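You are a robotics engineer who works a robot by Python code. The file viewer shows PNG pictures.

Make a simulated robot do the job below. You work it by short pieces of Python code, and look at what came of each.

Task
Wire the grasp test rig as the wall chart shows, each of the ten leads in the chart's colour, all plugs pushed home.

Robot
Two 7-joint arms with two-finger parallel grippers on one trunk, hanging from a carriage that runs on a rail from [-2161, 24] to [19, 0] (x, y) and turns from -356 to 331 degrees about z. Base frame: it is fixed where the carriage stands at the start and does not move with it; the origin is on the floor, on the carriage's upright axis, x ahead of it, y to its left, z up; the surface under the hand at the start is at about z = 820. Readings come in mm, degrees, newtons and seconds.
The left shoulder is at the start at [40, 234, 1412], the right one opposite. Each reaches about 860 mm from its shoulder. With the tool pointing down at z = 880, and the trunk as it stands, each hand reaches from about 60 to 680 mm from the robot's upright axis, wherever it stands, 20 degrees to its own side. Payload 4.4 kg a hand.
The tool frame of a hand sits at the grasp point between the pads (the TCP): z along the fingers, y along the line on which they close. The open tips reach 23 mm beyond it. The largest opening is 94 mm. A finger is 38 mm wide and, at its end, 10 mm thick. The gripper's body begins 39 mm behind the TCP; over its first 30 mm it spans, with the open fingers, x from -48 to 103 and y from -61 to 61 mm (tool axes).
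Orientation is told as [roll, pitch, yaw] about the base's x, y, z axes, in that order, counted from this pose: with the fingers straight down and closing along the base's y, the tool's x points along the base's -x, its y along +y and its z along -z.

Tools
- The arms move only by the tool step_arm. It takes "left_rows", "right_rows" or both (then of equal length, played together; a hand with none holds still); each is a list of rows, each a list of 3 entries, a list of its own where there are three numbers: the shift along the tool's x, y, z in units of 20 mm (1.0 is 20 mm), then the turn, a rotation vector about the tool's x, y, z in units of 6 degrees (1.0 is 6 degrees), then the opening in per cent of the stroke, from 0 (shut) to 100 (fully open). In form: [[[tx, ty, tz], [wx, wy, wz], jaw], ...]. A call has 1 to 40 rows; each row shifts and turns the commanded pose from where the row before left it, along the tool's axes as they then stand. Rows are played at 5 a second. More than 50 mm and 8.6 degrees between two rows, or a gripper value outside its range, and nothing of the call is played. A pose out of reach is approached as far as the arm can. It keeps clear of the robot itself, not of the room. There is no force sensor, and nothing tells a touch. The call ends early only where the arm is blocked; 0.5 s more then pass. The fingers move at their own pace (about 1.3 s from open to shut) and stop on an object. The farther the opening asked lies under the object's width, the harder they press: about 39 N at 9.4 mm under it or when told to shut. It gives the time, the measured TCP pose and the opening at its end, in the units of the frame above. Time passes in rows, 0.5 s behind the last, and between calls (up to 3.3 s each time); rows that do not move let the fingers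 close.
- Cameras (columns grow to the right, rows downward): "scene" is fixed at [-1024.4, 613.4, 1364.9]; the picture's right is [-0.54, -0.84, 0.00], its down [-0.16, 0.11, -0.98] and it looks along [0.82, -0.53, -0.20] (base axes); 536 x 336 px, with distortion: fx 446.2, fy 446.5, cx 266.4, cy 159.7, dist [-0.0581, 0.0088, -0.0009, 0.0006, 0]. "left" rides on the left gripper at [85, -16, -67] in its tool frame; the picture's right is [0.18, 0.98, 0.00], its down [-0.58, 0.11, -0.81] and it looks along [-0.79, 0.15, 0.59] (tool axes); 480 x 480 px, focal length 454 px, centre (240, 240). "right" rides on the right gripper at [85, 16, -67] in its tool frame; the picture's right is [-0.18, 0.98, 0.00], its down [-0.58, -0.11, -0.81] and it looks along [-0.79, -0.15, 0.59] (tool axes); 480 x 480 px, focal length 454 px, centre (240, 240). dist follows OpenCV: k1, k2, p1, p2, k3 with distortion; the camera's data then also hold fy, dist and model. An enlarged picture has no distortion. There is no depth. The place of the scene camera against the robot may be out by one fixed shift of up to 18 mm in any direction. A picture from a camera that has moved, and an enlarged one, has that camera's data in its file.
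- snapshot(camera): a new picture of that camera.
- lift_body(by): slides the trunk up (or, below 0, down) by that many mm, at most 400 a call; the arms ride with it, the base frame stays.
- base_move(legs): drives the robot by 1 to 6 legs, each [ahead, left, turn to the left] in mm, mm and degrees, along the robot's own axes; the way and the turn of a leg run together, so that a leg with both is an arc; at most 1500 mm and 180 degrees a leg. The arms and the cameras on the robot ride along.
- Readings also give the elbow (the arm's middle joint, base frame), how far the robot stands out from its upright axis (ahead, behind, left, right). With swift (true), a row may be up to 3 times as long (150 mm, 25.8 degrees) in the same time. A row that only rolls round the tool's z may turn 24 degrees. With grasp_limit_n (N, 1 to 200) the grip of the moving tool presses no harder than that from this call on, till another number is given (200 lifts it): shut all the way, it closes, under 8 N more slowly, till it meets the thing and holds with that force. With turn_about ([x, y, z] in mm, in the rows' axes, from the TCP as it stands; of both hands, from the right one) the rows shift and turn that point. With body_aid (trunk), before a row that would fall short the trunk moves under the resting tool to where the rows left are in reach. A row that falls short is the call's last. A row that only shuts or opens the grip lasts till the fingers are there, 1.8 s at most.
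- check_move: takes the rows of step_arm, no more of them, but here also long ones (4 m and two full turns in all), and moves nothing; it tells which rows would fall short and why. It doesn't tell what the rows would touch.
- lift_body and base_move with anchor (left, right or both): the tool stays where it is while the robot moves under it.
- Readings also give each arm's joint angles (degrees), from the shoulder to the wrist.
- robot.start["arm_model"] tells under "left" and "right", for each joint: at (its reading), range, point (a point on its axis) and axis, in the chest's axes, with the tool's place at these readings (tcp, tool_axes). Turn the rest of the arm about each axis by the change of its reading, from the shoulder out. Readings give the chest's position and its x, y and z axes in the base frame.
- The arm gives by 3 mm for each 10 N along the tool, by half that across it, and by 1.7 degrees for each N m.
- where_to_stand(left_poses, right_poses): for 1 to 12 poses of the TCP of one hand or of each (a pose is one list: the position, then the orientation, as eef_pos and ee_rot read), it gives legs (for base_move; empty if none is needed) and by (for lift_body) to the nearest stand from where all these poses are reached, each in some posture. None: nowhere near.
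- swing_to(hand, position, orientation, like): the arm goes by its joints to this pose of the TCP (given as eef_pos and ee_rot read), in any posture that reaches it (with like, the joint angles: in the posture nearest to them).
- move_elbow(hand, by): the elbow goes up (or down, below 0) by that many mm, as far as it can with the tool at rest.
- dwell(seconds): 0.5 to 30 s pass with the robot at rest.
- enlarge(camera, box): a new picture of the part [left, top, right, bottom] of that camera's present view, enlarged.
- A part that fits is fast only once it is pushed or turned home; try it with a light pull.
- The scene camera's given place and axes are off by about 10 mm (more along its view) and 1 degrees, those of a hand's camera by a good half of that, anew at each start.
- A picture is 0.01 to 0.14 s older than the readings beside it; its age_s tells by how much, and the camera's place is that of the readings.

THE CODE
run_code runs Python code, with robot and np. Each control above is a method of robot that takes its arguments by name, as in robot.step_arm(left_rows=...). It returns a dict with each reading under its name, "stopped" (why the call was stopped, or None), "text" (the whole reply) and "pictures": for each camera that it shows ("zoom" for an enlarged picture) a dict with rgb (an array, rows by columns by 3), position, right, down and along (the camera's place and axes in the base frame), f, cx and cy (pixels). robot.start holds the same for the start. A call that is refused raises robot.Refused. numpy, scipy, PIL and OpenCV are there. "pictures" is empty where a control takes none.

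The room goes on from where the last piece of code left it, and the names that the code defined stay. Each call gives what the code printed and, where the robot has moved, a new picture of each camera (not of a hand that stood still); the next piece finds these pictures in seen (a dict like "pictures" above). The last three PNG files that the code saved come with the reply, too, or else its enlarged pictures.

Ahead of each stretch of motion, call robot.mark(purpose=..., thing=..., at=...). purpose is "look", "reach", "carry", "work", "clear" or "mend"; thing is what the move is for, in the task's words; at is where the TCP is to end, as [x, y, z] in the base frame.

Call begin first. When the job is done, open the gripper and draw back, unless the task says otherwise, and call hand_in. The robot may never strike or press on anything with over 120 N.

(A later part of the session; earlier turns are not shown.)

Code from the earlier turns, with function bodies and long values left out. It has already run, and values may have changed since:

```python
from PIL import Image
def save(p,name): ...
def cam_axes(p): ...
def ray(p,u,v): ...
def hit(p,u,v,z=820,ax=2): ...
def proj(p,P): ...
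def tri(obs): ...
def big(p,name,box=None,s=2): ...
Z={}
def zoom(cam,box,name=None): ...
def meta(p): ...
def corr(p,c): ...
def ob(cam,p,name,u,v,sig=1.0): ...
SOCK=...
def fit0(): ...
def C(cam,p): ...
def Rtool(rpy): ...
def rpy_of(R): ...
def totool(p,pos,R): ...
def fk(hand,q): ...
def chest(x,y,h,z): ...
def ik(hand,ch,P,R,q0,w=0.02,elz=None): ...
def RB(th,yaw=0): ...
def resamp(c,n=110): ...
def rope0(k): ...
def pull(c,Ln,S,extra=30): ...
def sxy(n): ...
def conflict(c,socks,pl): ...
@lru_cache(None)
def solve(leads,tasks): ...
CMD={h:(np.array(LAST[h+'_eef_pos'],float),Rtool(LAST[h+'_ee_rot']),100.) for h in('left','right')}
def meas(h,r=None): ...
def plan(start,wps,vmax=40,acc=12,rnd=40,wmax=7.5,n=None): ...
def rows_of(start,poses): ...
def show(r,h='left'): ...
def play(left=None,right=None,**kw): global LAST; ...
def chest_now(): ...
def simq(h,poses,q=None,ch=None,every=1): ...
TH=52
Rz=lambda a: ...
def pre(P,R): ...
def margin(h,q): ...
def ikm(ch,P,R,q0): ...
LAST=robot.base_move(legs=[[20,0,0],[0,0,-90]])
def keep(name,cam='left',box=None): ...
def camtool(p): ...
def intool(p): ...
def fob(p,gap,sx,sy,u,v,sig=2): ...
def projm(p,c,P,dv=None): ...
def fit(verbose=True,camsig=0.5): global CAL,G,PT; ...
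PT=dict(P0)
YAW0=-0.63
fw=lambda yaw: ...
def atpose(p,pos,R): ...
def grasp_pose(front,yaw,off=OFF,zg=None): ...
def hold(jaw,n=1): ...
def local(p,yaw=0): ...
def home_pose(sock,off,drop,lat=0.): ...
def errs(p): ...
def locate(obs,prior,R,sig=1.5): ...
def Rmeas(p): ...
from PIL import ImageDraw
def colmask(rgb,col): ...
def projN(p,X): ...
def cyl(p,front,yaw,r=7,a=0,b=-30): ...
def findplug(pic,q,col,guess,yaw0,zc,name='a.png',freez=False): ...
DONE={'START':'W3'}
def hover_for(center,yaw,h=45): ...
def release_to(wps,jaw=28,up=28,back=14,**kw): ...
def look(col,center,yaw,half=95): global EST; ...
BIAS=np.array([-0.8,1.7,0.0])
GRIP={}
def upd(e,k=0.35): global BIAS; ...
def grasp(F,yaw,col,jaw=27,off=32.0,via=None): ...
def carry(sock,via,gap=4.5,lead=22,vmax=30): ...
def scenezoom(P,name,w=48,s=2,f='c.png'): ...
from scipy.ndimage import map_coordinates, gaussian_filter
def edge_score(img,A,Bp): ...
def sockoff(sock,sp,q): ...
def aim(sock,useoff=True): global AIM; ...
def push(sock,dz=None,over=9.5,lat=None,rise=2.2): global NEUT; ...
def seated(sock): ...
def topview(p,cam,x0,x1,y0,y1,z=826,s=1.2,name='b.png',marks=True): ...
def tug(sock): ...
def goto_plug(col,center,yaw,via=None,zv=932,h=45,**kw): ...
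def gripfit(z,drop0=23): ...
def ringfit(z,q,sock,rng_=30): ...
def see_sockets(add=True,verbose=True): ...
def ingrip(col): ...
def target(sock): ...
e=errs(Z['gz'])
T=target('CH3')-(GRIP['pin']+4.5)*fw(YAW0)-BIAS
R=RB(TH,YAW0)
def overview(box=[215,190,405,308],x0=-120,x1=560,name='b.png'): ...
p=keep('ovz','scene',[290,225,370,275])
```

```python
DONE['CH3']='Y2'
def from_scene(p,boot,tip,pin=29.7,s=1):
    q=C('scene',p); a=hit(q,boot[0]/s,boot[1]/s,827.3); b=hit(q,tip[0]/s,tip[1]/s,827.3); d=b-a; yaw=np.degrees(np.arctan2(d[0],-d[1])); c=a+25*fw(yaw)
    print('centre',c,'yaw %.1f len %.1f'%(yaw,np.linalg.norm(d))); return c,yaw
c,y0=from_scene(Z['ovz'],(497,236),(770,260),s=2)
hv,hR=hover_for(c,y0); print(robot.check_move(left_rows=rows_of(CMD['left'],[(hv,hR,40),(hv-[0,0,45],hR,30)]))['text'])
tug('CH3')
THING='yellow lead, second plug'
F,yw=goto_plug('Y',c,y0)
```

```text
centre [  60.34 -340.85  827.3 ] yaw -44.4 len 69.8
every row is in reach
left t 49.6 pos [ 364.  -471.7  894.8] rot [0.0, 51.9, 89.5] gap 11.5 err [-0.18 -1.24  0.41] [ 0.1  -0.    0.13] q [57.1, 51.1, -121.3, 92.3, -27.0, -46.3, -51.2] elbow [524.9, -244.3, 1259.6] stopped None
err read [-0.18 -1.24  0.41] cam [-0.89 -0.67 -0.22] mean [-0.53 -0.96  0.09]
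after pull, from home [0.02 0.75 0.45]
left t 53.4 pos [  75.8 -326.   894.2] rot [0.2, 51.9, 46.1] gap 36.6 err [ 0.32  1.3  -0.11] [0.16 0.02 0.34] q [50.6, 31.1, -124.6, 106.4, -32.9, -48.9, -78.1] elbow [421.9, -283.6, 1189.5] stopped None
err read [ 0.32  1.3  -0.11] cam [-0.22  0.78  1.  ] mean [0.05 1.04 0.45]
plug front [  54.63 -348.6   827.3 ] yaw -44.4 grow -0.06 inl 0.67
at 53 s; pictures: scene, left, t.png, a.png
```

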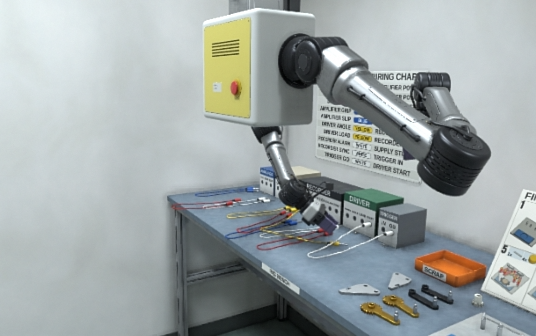

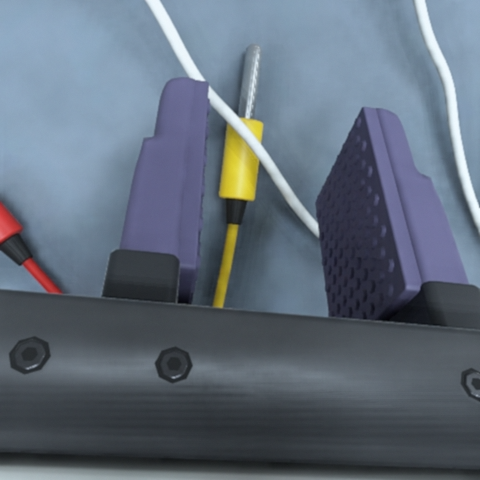

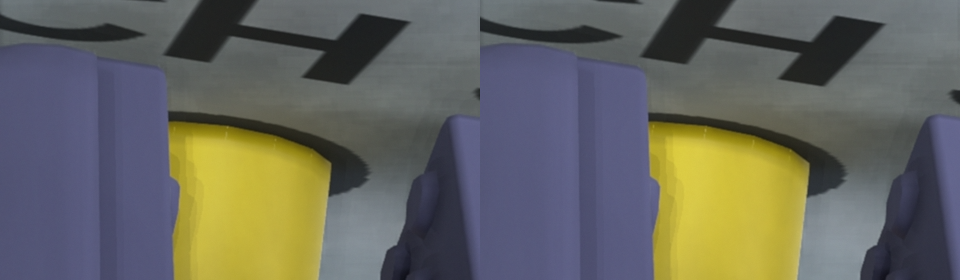

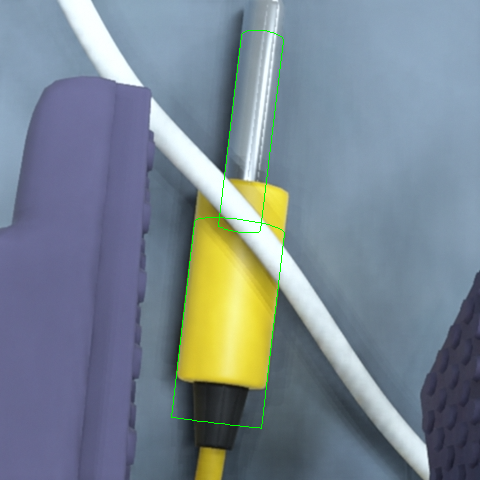

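```python
def hvq(): return atpose(Z['hvz'],CMD['left'][0]+EST[0],EST[1])
q=hvq(); rear=(hit(q,177,377,827.3)+hit(q,266,388,827.3))/2; F=rear+30*fw(yw); print(F,hit(q,289,190,827.3)-F)
def grasp(F,yaw,col,jaw=27,off=33.0,slide=0,side=0,via=None):
    upd(EST[0])
    gp,gR=grasp_pose(F,yaw,off,849.9); gp=gp-BIAS; f=fw(yaw); s=np.cross([0,0,1],f)
    robot.mark(purpose='reach',thing=THING,at=gp.tolist())
    if slide or side: w=[(gp-slide*f+side*s+[0,0,20],gR,jaw,22,8),(gp-slide*f+side*s+[0,0,0.8],gR,jaw,12,3),(gp,gR,jaw,8)]
    else: w=[(gp+[0,0,18],gR,jaw+2,22,8),(gp,gR,jaw,12)]
    play(left=plan(CMD['left'],(via or [])+w,acc=9)+[(gp,gR,0)])
    return ingrip(col)
print(grasp(F,yw,'Y',jaw=24,slide=21))
p=keep('ovz','scene',[295,215,365,259]); big(p,'c.png',s=2)
```

```text
[  50.18 -352.96  827.3 ] [-5.34  4.27  0.  ]
left t 56.0 pos [  73.1 -329.8  849.5] rot [0.3, 51.9, 46.1] gap 12.3 err [-0.58  0.76  0.01] [0.2  0.06 0.27] q [46.4, 28.2, -123.8, 96.9, -38.1, -45.3, -72.9] elbow [403.8, -277.6, 1164.0] stopped None
err read [-0.58  0.76  0.01] cam [-1.52  0.99  1.62] mean [-1.05  0.87  0.82]
{'off': 32.96, 'drop': 23.25, 'col': 'Y', 'pin': 29.7, 'gap': 12.3, 'side': 21.6}
True
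at 56 s; pictures: scene, left, b.png, c.png
```

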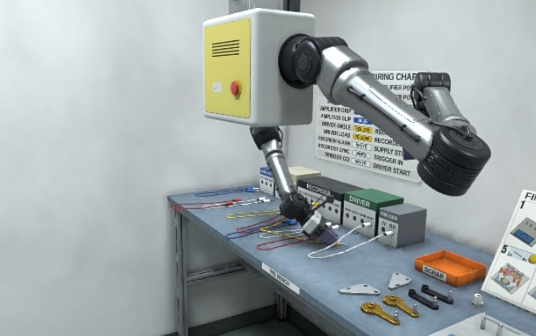

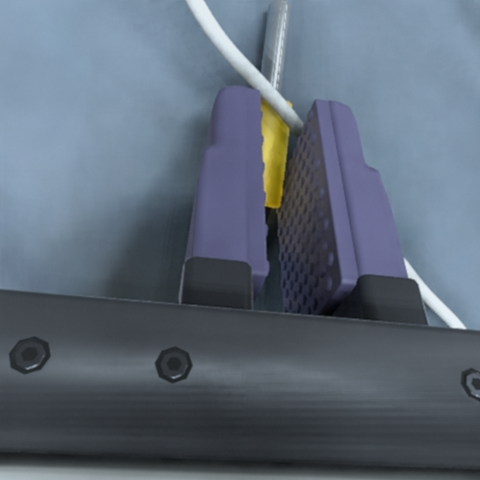

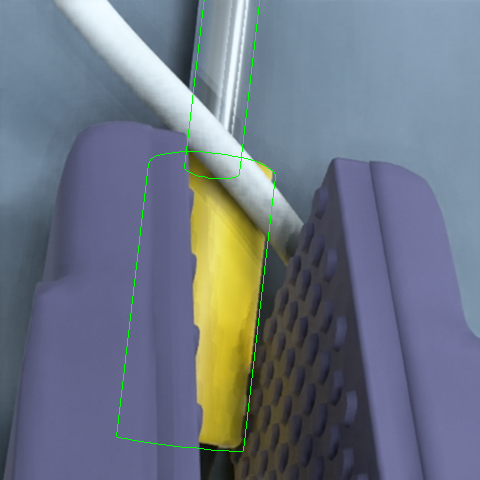

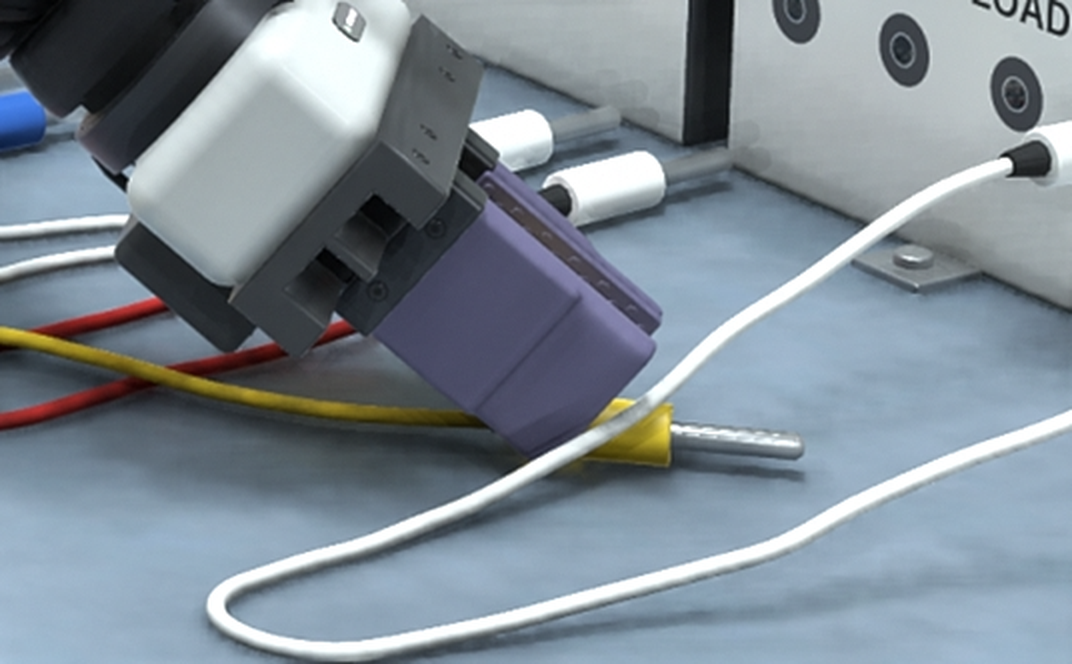

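```python
THING='yellow lead plug'
p0,R0_,_=CMD['left']
carry('LOAD',[(p0-27*fw(-44)+[0,0,4],RB(TH,-35),0,18,12),(np.array([103,-322,884.]),RB(TH,-10),0,22,18)],lead=30)
print(ingrip('Y'))
```

```text
left t 59.4 pos [  99.4 -434.1  894.1] rot [0.0, 51.7, 89.4] gap 11.4 err [0.26 0.98 0.78] [ 0.3  -0.    0.03] q [43.4, 25.5, -105.1, 95.3, -15.4, -72.5, -71.9] elbow [386.1, -273.3, 1152.8] stopped None
err read [0.26 0.98 0.78] cam [0.62 0.69 1.27] mean [0.44 0.84 1.02]
aim lat 0.85 togo 33.88 dz(read) 0.61 dz(scene) 1.16 tilt 0.0 ring offset [0. 1.] 97
err read [0.26 0.98 0.78] cam [0.62 0.69 1.27] mean [0.44 0.84 1.02]
{'off': 33.04, 'drop': 23.1, 'col': 'Y', 'pin': 29.7, 'gap': 11.4, 'side': 21.0}
True
at 59 s; pictures: scene, left, c.png, b.png
```

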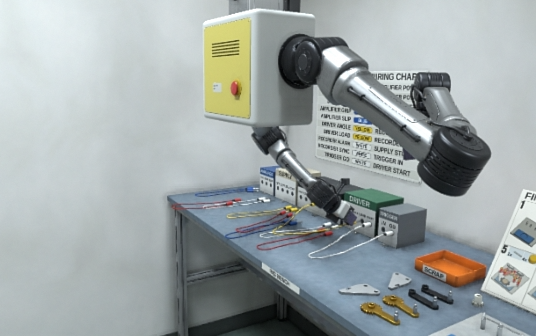

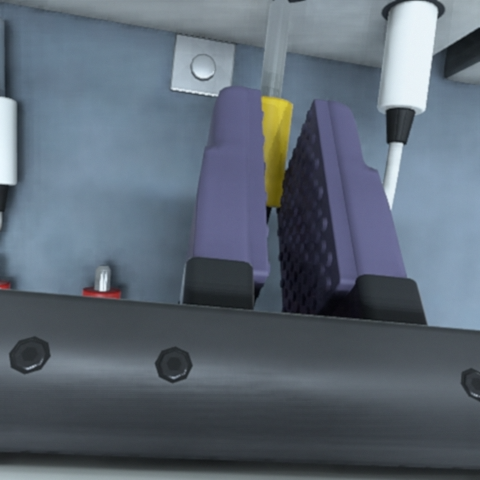

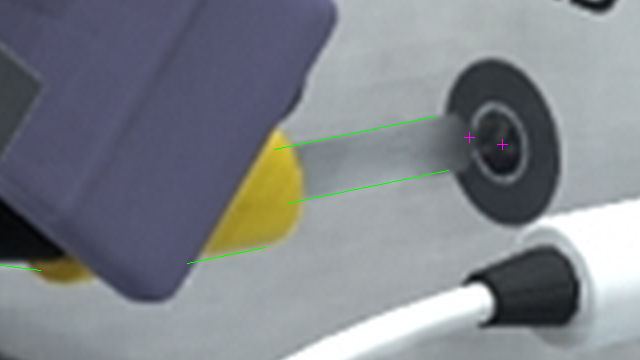

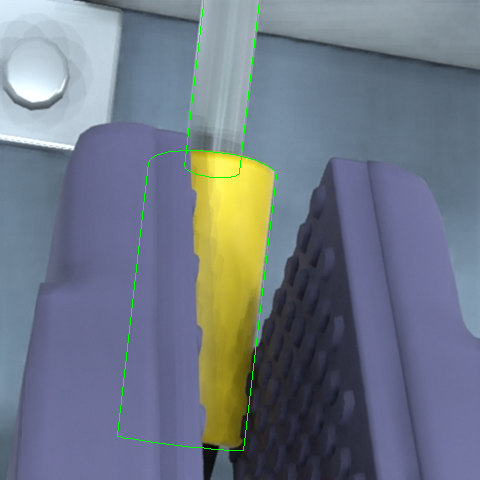

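```python
push('LOAD',dz=1.0)
p=keep('ov','scene',[215,190,385,295]); big(p,'c.png',s=2)
```

```text
left t 61.6 pos [  99.2 -468.2  894.1] rot [0.4, 51.8, 89.6] gap 12.4 err [ 1.38 10.25 -0.62] [ 1.3   0.23 -0.09] q [46.0, 23.9, -104.8, 90.2, -13.0, -68.0, -71.9] elbow [373.9, -289.5, 1162.5] stopped None
err read [ 1.38 10.25 -0.62] cam [ 0.54 10.46 -2.1 ] mean [ 0.96 10.35 -1.36]
from home [ 0.42 -0.07 -0.22] give 9.5
at 62 s; pictures: scene, left, a.png, c.png
```

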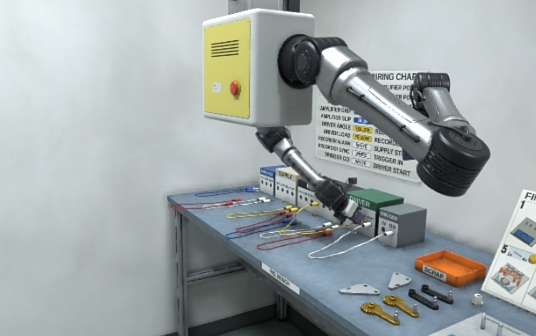

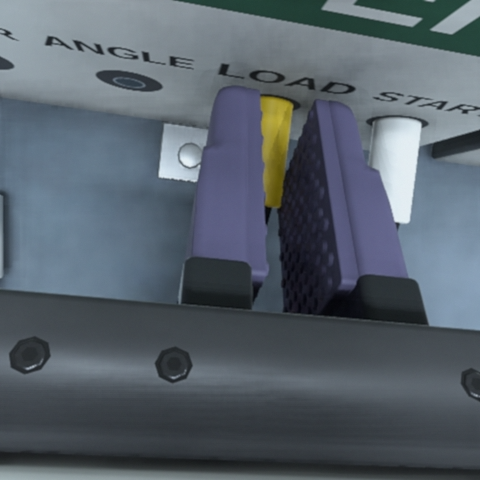

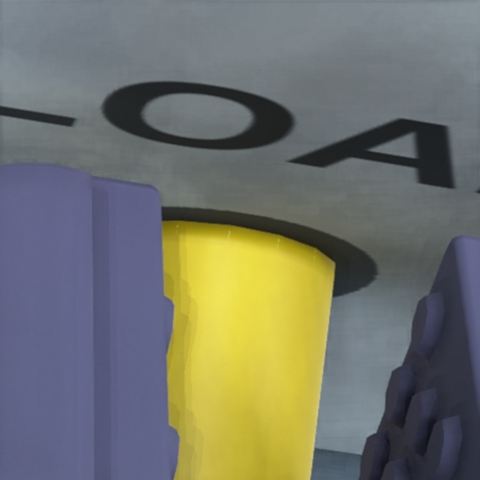

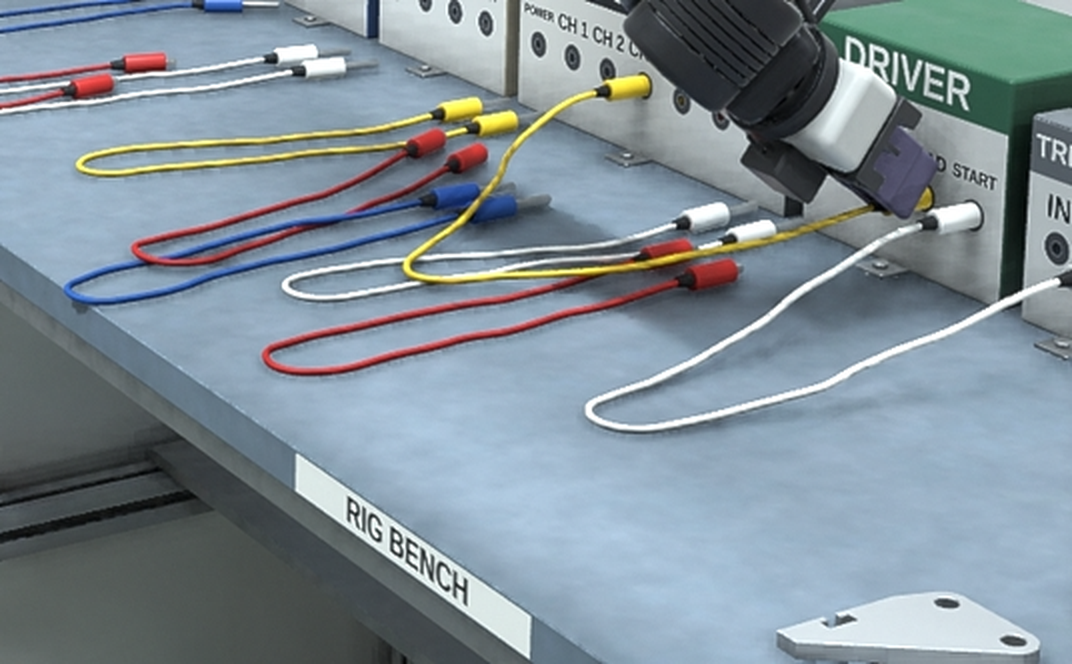

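```python
DONE['LOAD']='Y2'
c,y0=from_scene(Z['ov'],(673,224),(757,207),s=2)
tug('LOAD')
THING='white lead for RECORDER SYNC - TRIGGER IN'
F,yw=goto_plug('W',c,y0,zv=925)
```

```text
centre [ 228.8  -447.35  827.3 ] yaw -0.5 len 65.8
left t 62.4 pos [  99.2 -468.2  894.5] rot [0.3, 51.9, 89.6] gap 12.3 err [ 1.24 -2.25  1.98] [ 0.1   0.18 -0.01] q [45.7, 24.0, -104.7, 90.5, -13.2, -68.3, -72.0] elbow [375.9, -281.7, 1159.8] stopped None
err read [ 1.24 -2.25  1.98] cam [ 0.4  -2.03  0.48] mean [ 0.82 -2.14  1.23]
after pull, from home [ 0.42 -0.06  0.17]
left t 65.3 pos [ 230.1 -426.9  892.5] rot [0.3, 51.9, 90.0] gap 37.1 err [ 0.69  0.92 -1.79] [0.1  0.18 0.31] q [44.3, 42.4, -107.4, 101.1, -21.7, -62.9, -66.6] elbow [482.3, -236.4, 1195.6] stopped None
err read [ 0.69  0.92 -1.79] cam [-0.03  2.18  0.84] mean [ 0.33  1.55 -0.47]
plug front [ 230.55 -462.39  827.3 ] yaw 5.0 grow -0.26 inl 0.97
at 65 s; pictures: scene, left, t.png, a.png
```

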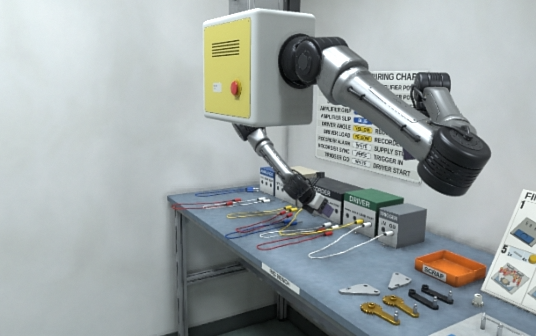

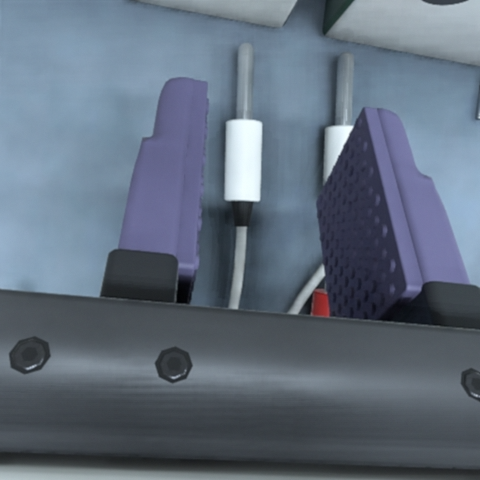

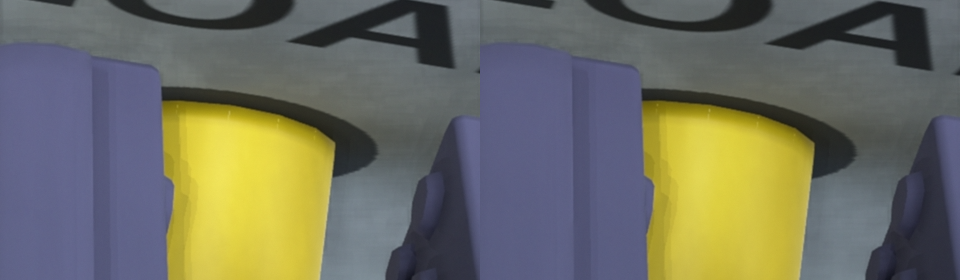

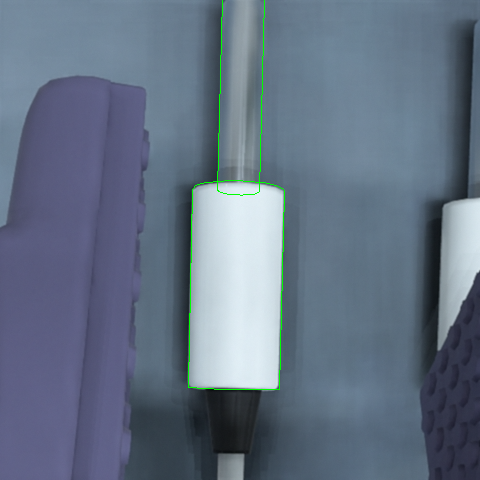

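```python
if grasp(F,yw,'W'):
    THING='white lead plug'
    carry('SYNC',[],lead=7,vmax=22)
```

```text
left t 67.4 pos [ 228.1 -431.4  851.9] rot [0.1, 51.6, 94.9] gap 11.9 err [ 0.25 -0.58  2.1 ] [ 0.39  0.1  -0.14] q [40.3, 37.4, -105.6, 91.8, -21.9, -63.5, -62.6] elbow [453.5, -233.9, 1166.1] stopped None
err read [ 0.25 -0.58  2.1 ] cam [ 0.01 -0.39  3.47] mean [ 0.13 -0.49  2.79]
{'off': 32.08, 'drop': 24.75, 'col': 'W', 'pin': 29.7, 'gap': 11.9, 'side': 23.2}
left t 68.8 pos [ 243.3 -437.5  896.8] rot [0.3, 51.8, 89.7] gap 11.8 err [-0.9   0.38  1.67] [0.2  0.18 0.09] q [45.9, 43.9, -108.0, 100.7, -21.1, -60.5, -66.4] elbow [489.4, -236.0, 1202.3] stopped None
err read [-0.9   0.38  1.67] cam [-0.71  1.26  2.18] mean [-0.8   0.82  1.93]
aim lat -0.65 togo 33.71 dz(read) 1.82 dz(scene) 2.52 tilt 0.0 ring offset [0.  0.5] 89
at 69 s; pictures: scene, left, b.png, c.png
```

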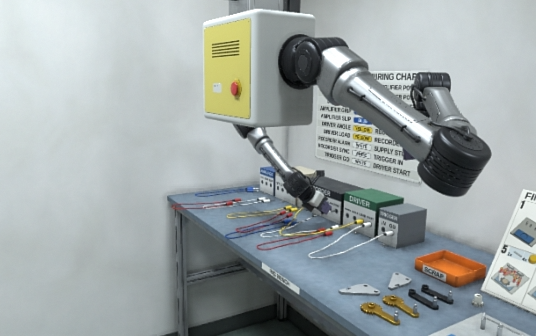

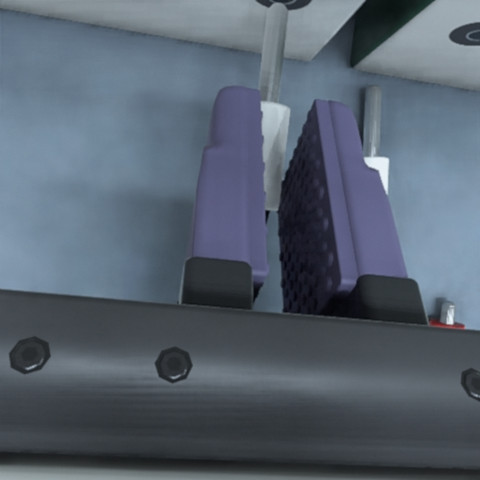

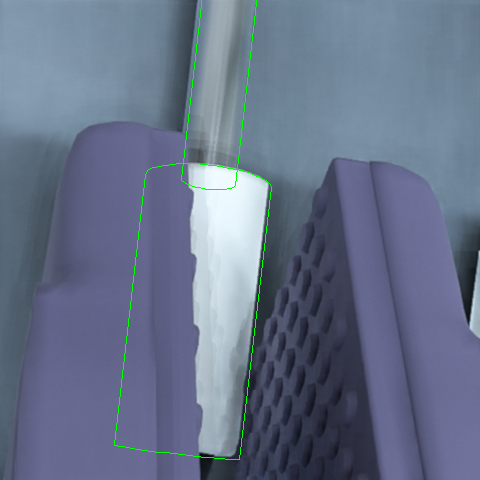

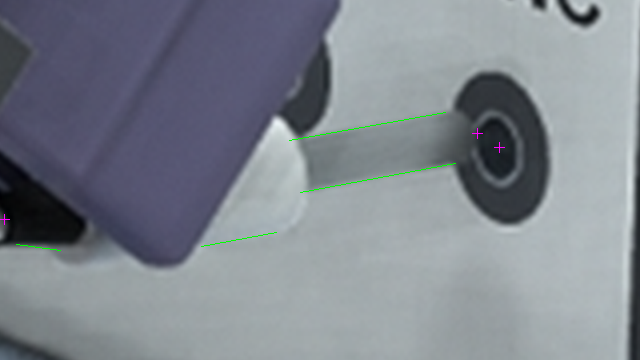

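```python
def target(sock): return PT[sock]-(GRIP['off']-0.4)*fw(YAW0)+[0,0,GRIP['drop']+0.45]
push('SYNC',dz=2.35)
p=keep('ov','scene',[270,205,360,261]); big(p,'c.png',s=2)
```

```text
left t 71.0 pos [ 242.7 -462.   891.9] rot [0.5, 50.4, 89.5] gap 12.0 err [-1.68 19.09 -3.28] [ 2.7   0.28 -0.26] q [47.8, 42.2, -107.0, 96.4, -17.2, -56.4, -68.0] elbow [479.1, -251.2, 1204.0] stopped None
err read [-1.68 19.09 -3.28] cam [-1.78 20.12 -3.02] mean [-1.73 19.61 -3.15]
from home [-1.03  9.29 -2.65] give 18.8
at 71 s; pictures: scene, right, left, a.png, c.png
```

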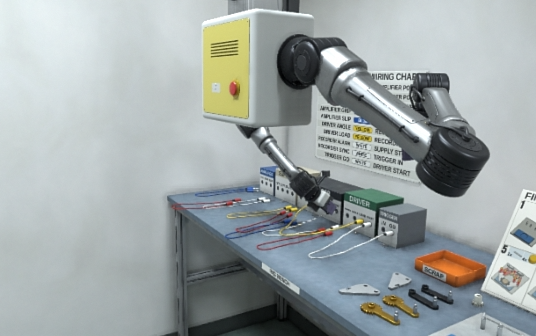

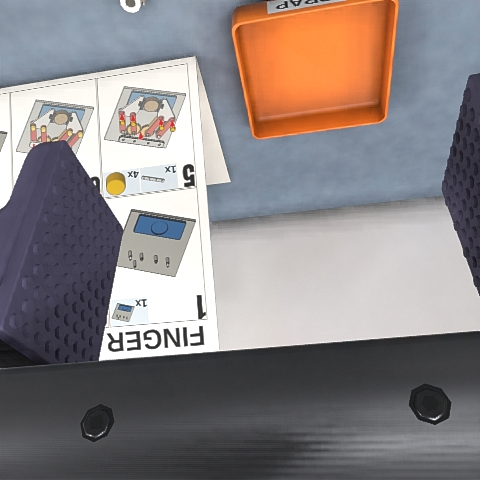

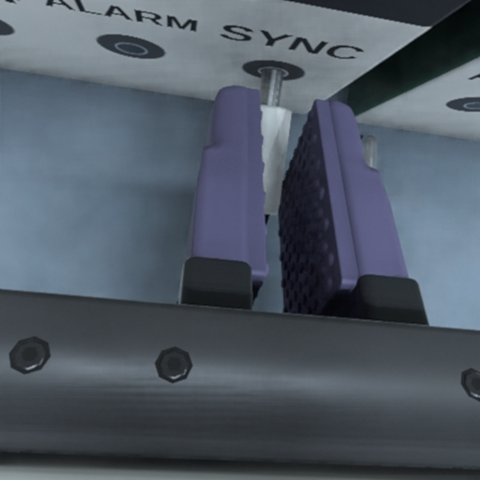

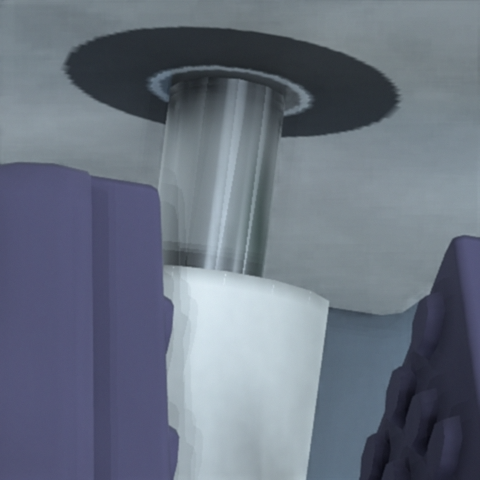

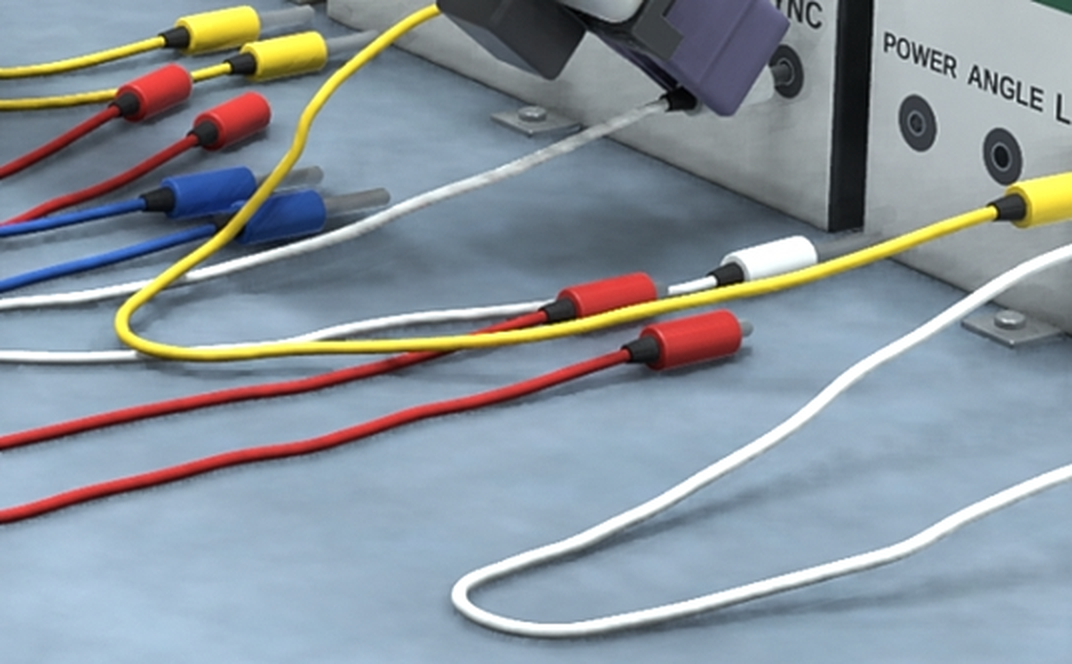

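```python
print(gripfit(keep('gz','left',[190,40,370,220])))
p0,R,_=CMD['left']; f=fw(YAW0); up=np.array([0.4,0,2.1])
robot.mark(purpose='mend',thing='white lead plug bound in RECORDER SYNC',at=NEUT.tolist())
play(left=[(p0-4*f+0.5*up,R,0),(p0-8*f+up,R,0),(p0-8*f+up,R,0),(p0-4*f+up,R,0),(p0+0.8*f+up,R,0)])
NEUT=NEUT+[0.4,0,1.9]+1.0*f
seated('SYNC'); print(gripfit(keep('gz','left',[190,40,370,220])))
```

```text
(np.float64(30.88), np.float64(23.7), np.float64(21.9))
left t 72.3 pos [ 243.6 -471.4  894.6] rot [0.2, 51.9, 89.3] gap 12.0 err [-1.17 10.49 -2.68] [ 1.2   0.11 -0.23] q [47.8, 41.9, -106.5, 95.5, -18.4, -56.1, -67.8] elbow [478.4, -253.1, 1204.3] stopped None
err read [-1.17 10.49 -2.68] cam [-1.77  8.75 -1.57] mean [-1.47  9.62 -2.12]
from home [-0.38 -1.5   0.47] give 8.8
(np.float64(30.88), np.float64(25.05), np.float64(23.3))
at 72 s; pictures: scene, left, a.png, c.png
```

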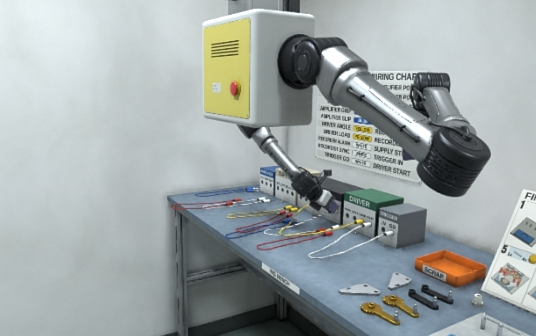

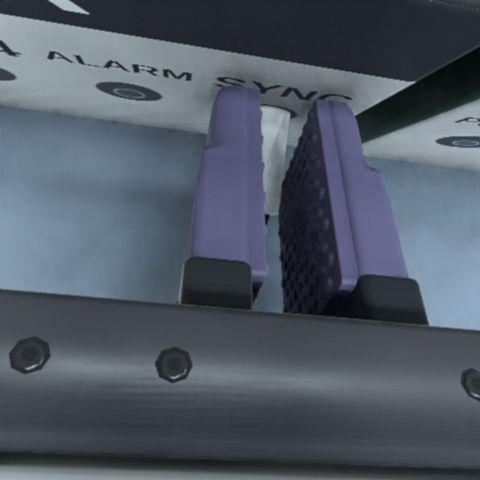

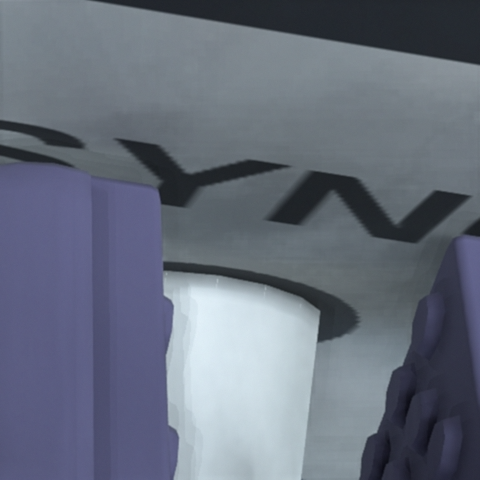

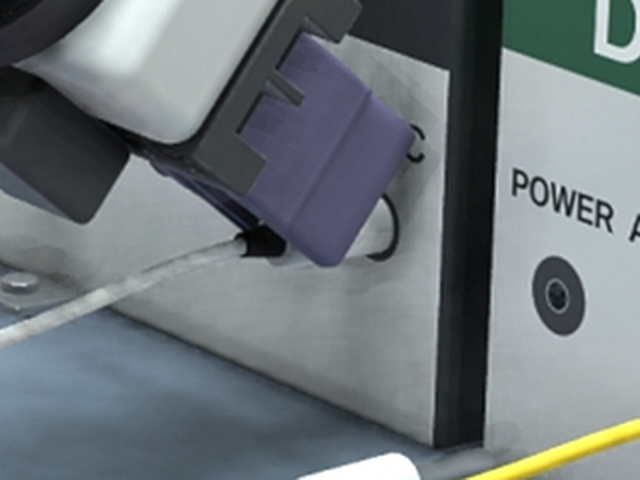

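```python
DONE['SYNC']='W2'; GRIP.update(off=30.88,drop=25.0)
c,y0=from_scene(Z['ov'],(711,281),(878,238),s=2)
tug('SYNC')
THING='white lead, second plug'
F,yw=goto_plug('W',[190,-450],3,via=[(np.array([205,-440,922.]),RB(TH,2),36,25,14)])
```

```text
centre [ 188.04 -450.01  827.3 ] yaw 4.2 len 74.5
left t 73.4 pos [ 243.7 -471.4  894.7] rot [0.4, 51.8, 89.5] gap 12.0 err [-1.2  -1.8  -0.18] [ 0.2   0.24 -0.18] q [47.4, 42.1, -106.3, 95.9, -18.6, -56.2, -67.7] elbow [481.8, -249.8, 1205.0] stopped None
err read [-1.2  -1.8  -0.18] cam [-1.82 -2.59  1.33] mean [-1.51 -2.2   0.58]
after pull, from home [-0.27  0.18  0.52]
left t 76.3 pos [ 190.2 -429.2  895.5] rot [0.3, 51.8, 93.7] gap 37.5 err [1.14 1.43 0.9 ] [0.19 0.2  0.46] q [43.8, 36.7, -106.2, 100.4, -18.0, -69.8, -67.4] elbow [450.5, -253.0, 1178.3] stopped None
err read [1.14 1.43 0.9 ] cam [-0.1   2.61  1.83] mean [0.52 2.02 1.36]
plug front [ 190.97 -468.52  827.3 ] yaw 6.2 grow -0.24 inl 0.96
at 76 s; pictures: scene, left, t.png, a.png
```

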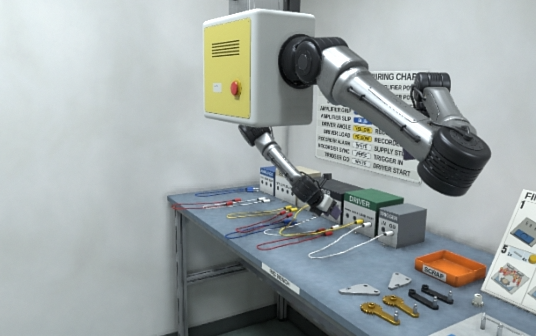

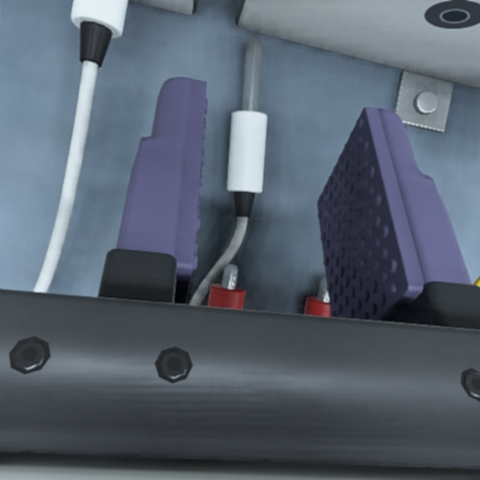

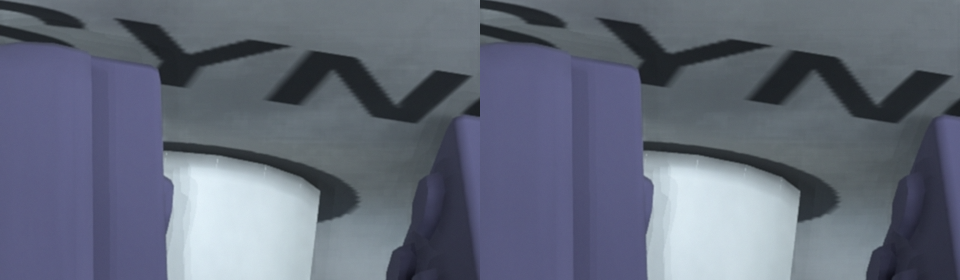

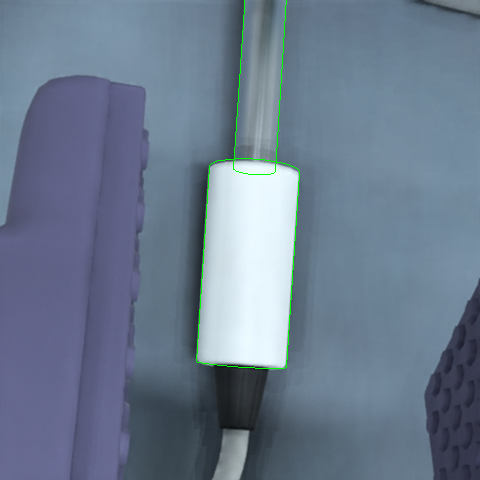

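```python
ZG=849.3
def grasp(F,yaw,col,jaw=27,off=33.3,slide=0,side=0,via=None,top=18):
    upd(EST[0])
    gp,gR=grasp_pose(F,yaw,off,ZG); gp=gp-BIAS; f=fw(yaw); s=np.cross([0,0,1],f)
    robot.mark(purpose='reach',thing=THING,at=gp.tolist())
    if slide or side: w=[(gp-slide*f+side*s+[0,0,20],gR,jaw,22,8),(gp-slide*f+side*s+[0,0,1.2],gR,jaw,12,3),(gp,gR,jaw,8)]
    else: w=[(gp+[0,0,top],gR,jaw+2,22,8),(gp,gR,jaw,12)]
    if via: w=[(gp+np.array(v[0],float),gR,*v[1:]) for v in via]+w[-1:]
    play(left=plan(CMD['left'],w,acc=9)+[(gp,gR,0)])
    return ingrip(col)
def zcorr(): 
    d=0.65*AIM['dzs']+0.35*AIM['dz']; return d-0.5*(AIM['e'][2]-0.2)-0.3
if grasp(F,yw,'W'):
    THING='white lead plug'; p0,R0_,_=CMD['left']
    carry('IN',[(p0+[-3,18,92],RB(TH,2),0,28,40),(np.array([10,-398,938.]),RB(TH,YAW0),0,32,35)],lead=24); print(zcorr())
```

```text
left t 78.6 pos [ 186.  -435.1  848.7] rot [0.4, 51.9, 96.5] gap 11.9 err [-1.26  1.87 -0.06] [ 0.07  0.26 -0.06] q [40.1, 31.7, -105.1, 89.6, -19.7, -67.3, -63.3] elbow [422.6, -247.2, 1152.0] stopped None
err read [-1.26  1.87 -0.06] cam [-2.51  2.41  0.6 ] mean [-1.88  2.14  0.27]
{'off': 33.76, 'drop': 21.15, 'col': 'W', 'pin': 29.7, 'gap': 11.9, 'side': 19.0}
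left t 82.0 pos [  -5.6 -431.7  892.5] rot [-0.2, 51.8, 89.5] gap 11.9 err [1.21 1.43 1.96] [ 0.2  -0.13  0.29] q [42.3, 10.6, -104.2, 85.1, -12.2, -76.9, -73.5] elbow [291.4, -285.4, 1129.4] stopped None
err read [1.21 1.43 1.96] cam [-0.12  0.2   1.89] mean [0.55 0.82 1.92]
aim lat 0.47 togo 33.47 dz(read) 1.38 dz(scene) 0.13 tilt -0.9 ring offset [-0.25  0.25] 93
-0.5948750016724895
at 82 s; pictures: scene, left, b.png, c.png
```

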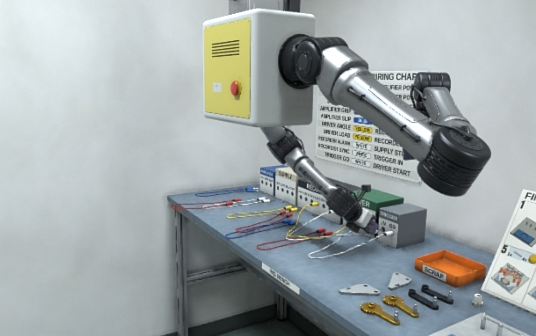

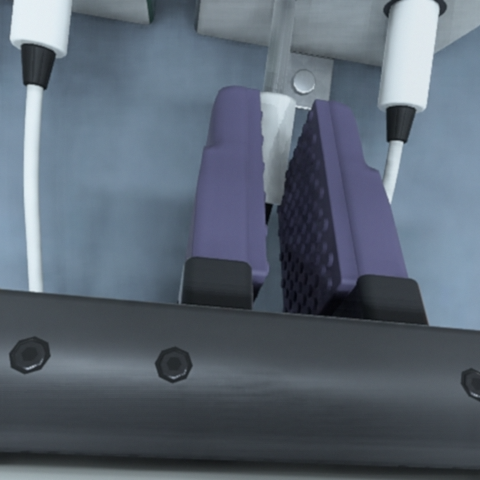

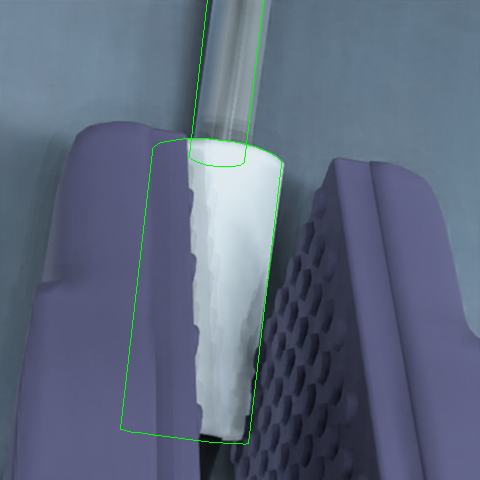

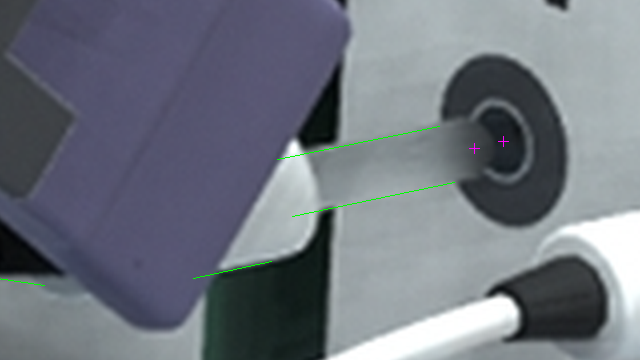

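```python
z=keep('gz2','left',[190,40,370,220]); print(gripfit(z))
z=keep('pz','left',[235,0,345,110]); q=local(z); im=Image.fromarray(np.asarray(z['rgb']).astype(np.uint8)); d=ImageDraw.Draw(im); Fq=np.array([0,-33.76,-22.0])
for hl in(cyl(q,Fq,0),cyl(q,Fq,0,3.0,28,0)): d.line([tuple(a) for a in np.vstack([hl[:,0],hl[:1,0]])],fill=(0,255,0))
im.save('a.png'); save(keep('pz2','left',[130,0,450,320]),'b.png')
p=keep('aim'); x,res=locate([(p,'tscrew',303,81),(p,'tL',197,33),(p,'dR',150,23)],AIM['pos'],Rmeas(p)); print(x,res,x[:3]-AIM['pos'])
```

```text
(np.float64(33.84), np.float64(21.45), np.float64(19.0))
[  -6.8  -431.4   892.32    0.01    0.02    0.03] [ 0.39 -0.08 -0.75 -0.71  0.4   0.87] [-0.53  0.92 -0.14]
at 82 s; pictures: a.png, b.png
```

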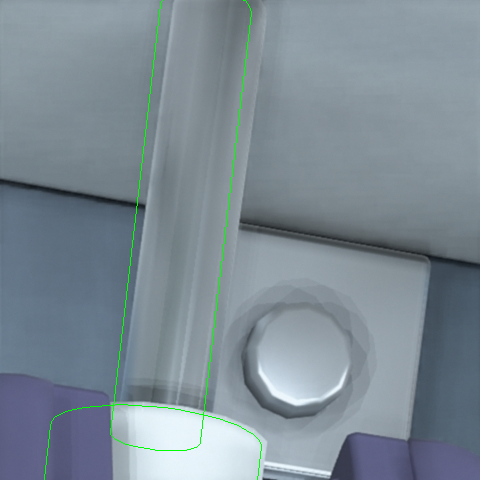

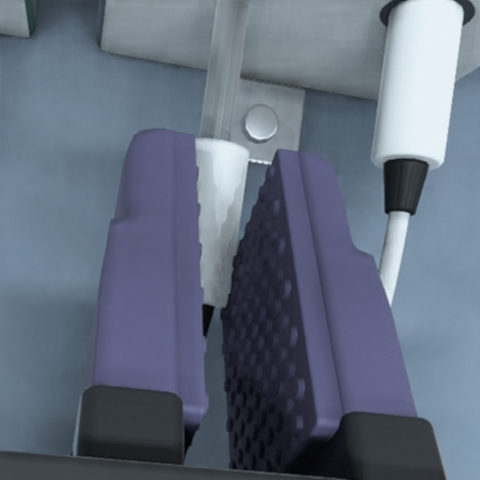

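```python
push('IN',dz=-0.3,lat=-0.4)
p=keep('ov','scene',[225,195,385,294]); big(p,'c.png',s=2)
```

```text
left t 84.5 pos [  -6.1 -466.   891.3] rot [0.2, 51.9, 89.8] gap 11.9 err [ 0.79 10.1  -1.94] [1.2  0.11 0.27] q [44.1, 9.4, -102.6, 79.9, -10.5, -71.9, -74.5] elbow [282.5, -294.4, 1139.8] stopped None
err read [ 0.79 10.1  -1.94] cam [ 0.66 10.21 -0.85] mean [ 0.72 10.15 -1.4 ]
from home [ 0.94 -0.17  0.76] give 9.3
at 84 s; pictures: scene, left, a.png, c.png
```

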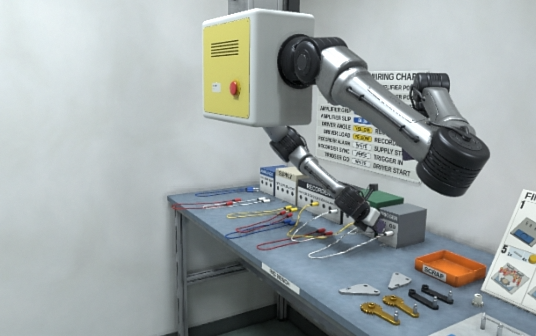

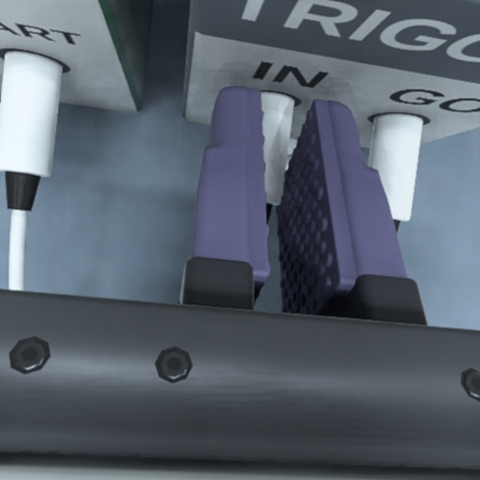

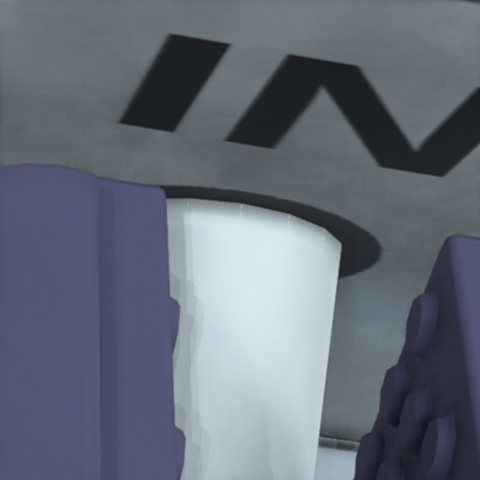

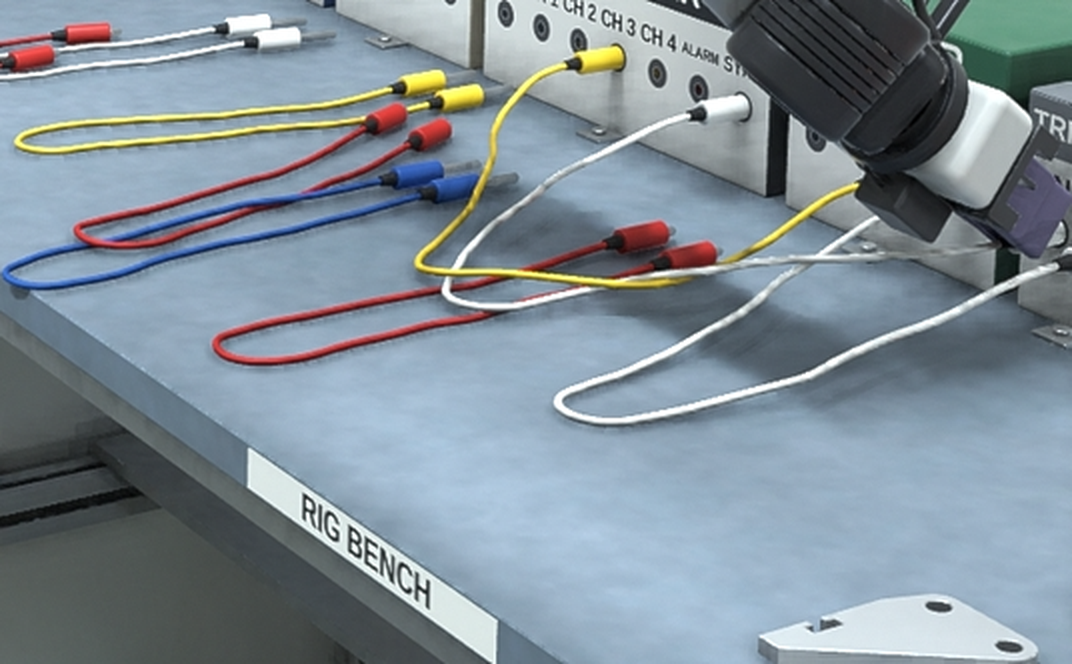

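```python
DONE['IN']='W2'
c,y0=from_scene(Z['ov'],(380,181),(481,165),s=2); from_scene(Z['ov'],(419,195),(519,177),s=2)
tug('IN')
THING='blue lead for AMPLIFIER GRIP - RECORDER CH 2'
hv,hR=hover_for(c,y0,47); DZ=118; hv=hv-BIAS; p=CMD['left'][0]
robot.mark(purpose='reach',thing=THING,at=hv.tolist())
play(left=release_to([(np.array([120,-395,985.]),RB(TH,y0/2),34,42,80),(hv+[0,0,DZ],hR,40,42)],acc=10))
def lift(by,**kw):
    global LAST
    b=meas('left')[0]; c0=np.array(LAST['chest position']); LAST=robot.lift_body(by=by,**kw); p,R,j=CMD['left']
    CMD['left']=(p+([0,0,by] if not kw.get('anchor') else 0),R,j); show(LAST); print(LAST['chest position'],LAST['trunk travel left (down, up)'],'moved',meas('left')[0]-b)
lift(-DZ)
F,yw=look('B',c,y0)
save(keep('ch','scene',[315,65,435,140]),'c.png')
```

```text
centre [ 339.1  -337.37  827.3 ] yaw -4.3 len 69.1
centre [ 307.56 -342.78  827.3 ] yaw -1.9 len 69.7
left t 85.3 pos [  -6.1 -465.8  891.8] rot [-0.1, 51.9, 89.5] gap 11.9 err [ 0.65 -2.2   0.76] [ 0.1  -0.06  0.21] q [43.7, 9.6, -102.7, 80.4, -10.8, -72.6, -74.6] elbow [282.3, -296.9, 1137.5] stopped None
err read [ 0.65 -2.2   0.76] cam [ 0.73 -2.01  2.42] mean [ 0.69 -2.11  1.59]
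after pull, from home [1.04 0.07 1.54]
left t 89.5 pos [ 340.3 -318.8 1014. ] rot [0.7, 51.9, 86.5] gap 37.7 err [-0.25 -0.52  0.24] [0.13 0.42 0.2 ] q [46.8, 73.5, -112.5, 131.0, -31.4, -59.6, -70.0] elbow [600.3, -124.9, 1313.0] stopped None
left t 91.5 pos [ 340.  -317.9  898.1] rot [0.7, 51.9, 86.5] gap 37.7 err [-0.55  0.38  2.34] [0.13 0.42 0.2 ] q [48.6, 73.4, -114.3, 131.2, -31.4, -59.9, -69.5] elbow [602.6, -130.4, 1197.0] stopped None
[15.8, -0.4, 1295.4] [-432.0, 338.0] moved [  -0.3    0.9 -115.9]
err read [-0.55  0.38  2.34] cam [-0.65  0.76  2.23] mean [-0.6   0.57  2.29]
plug front [ 338.2 -353.3  827.3] yaw -2.8 grow -0.18 inl 1.00
at 92 s; pictures: scene, right, left, t.png, a.png, c.png
```

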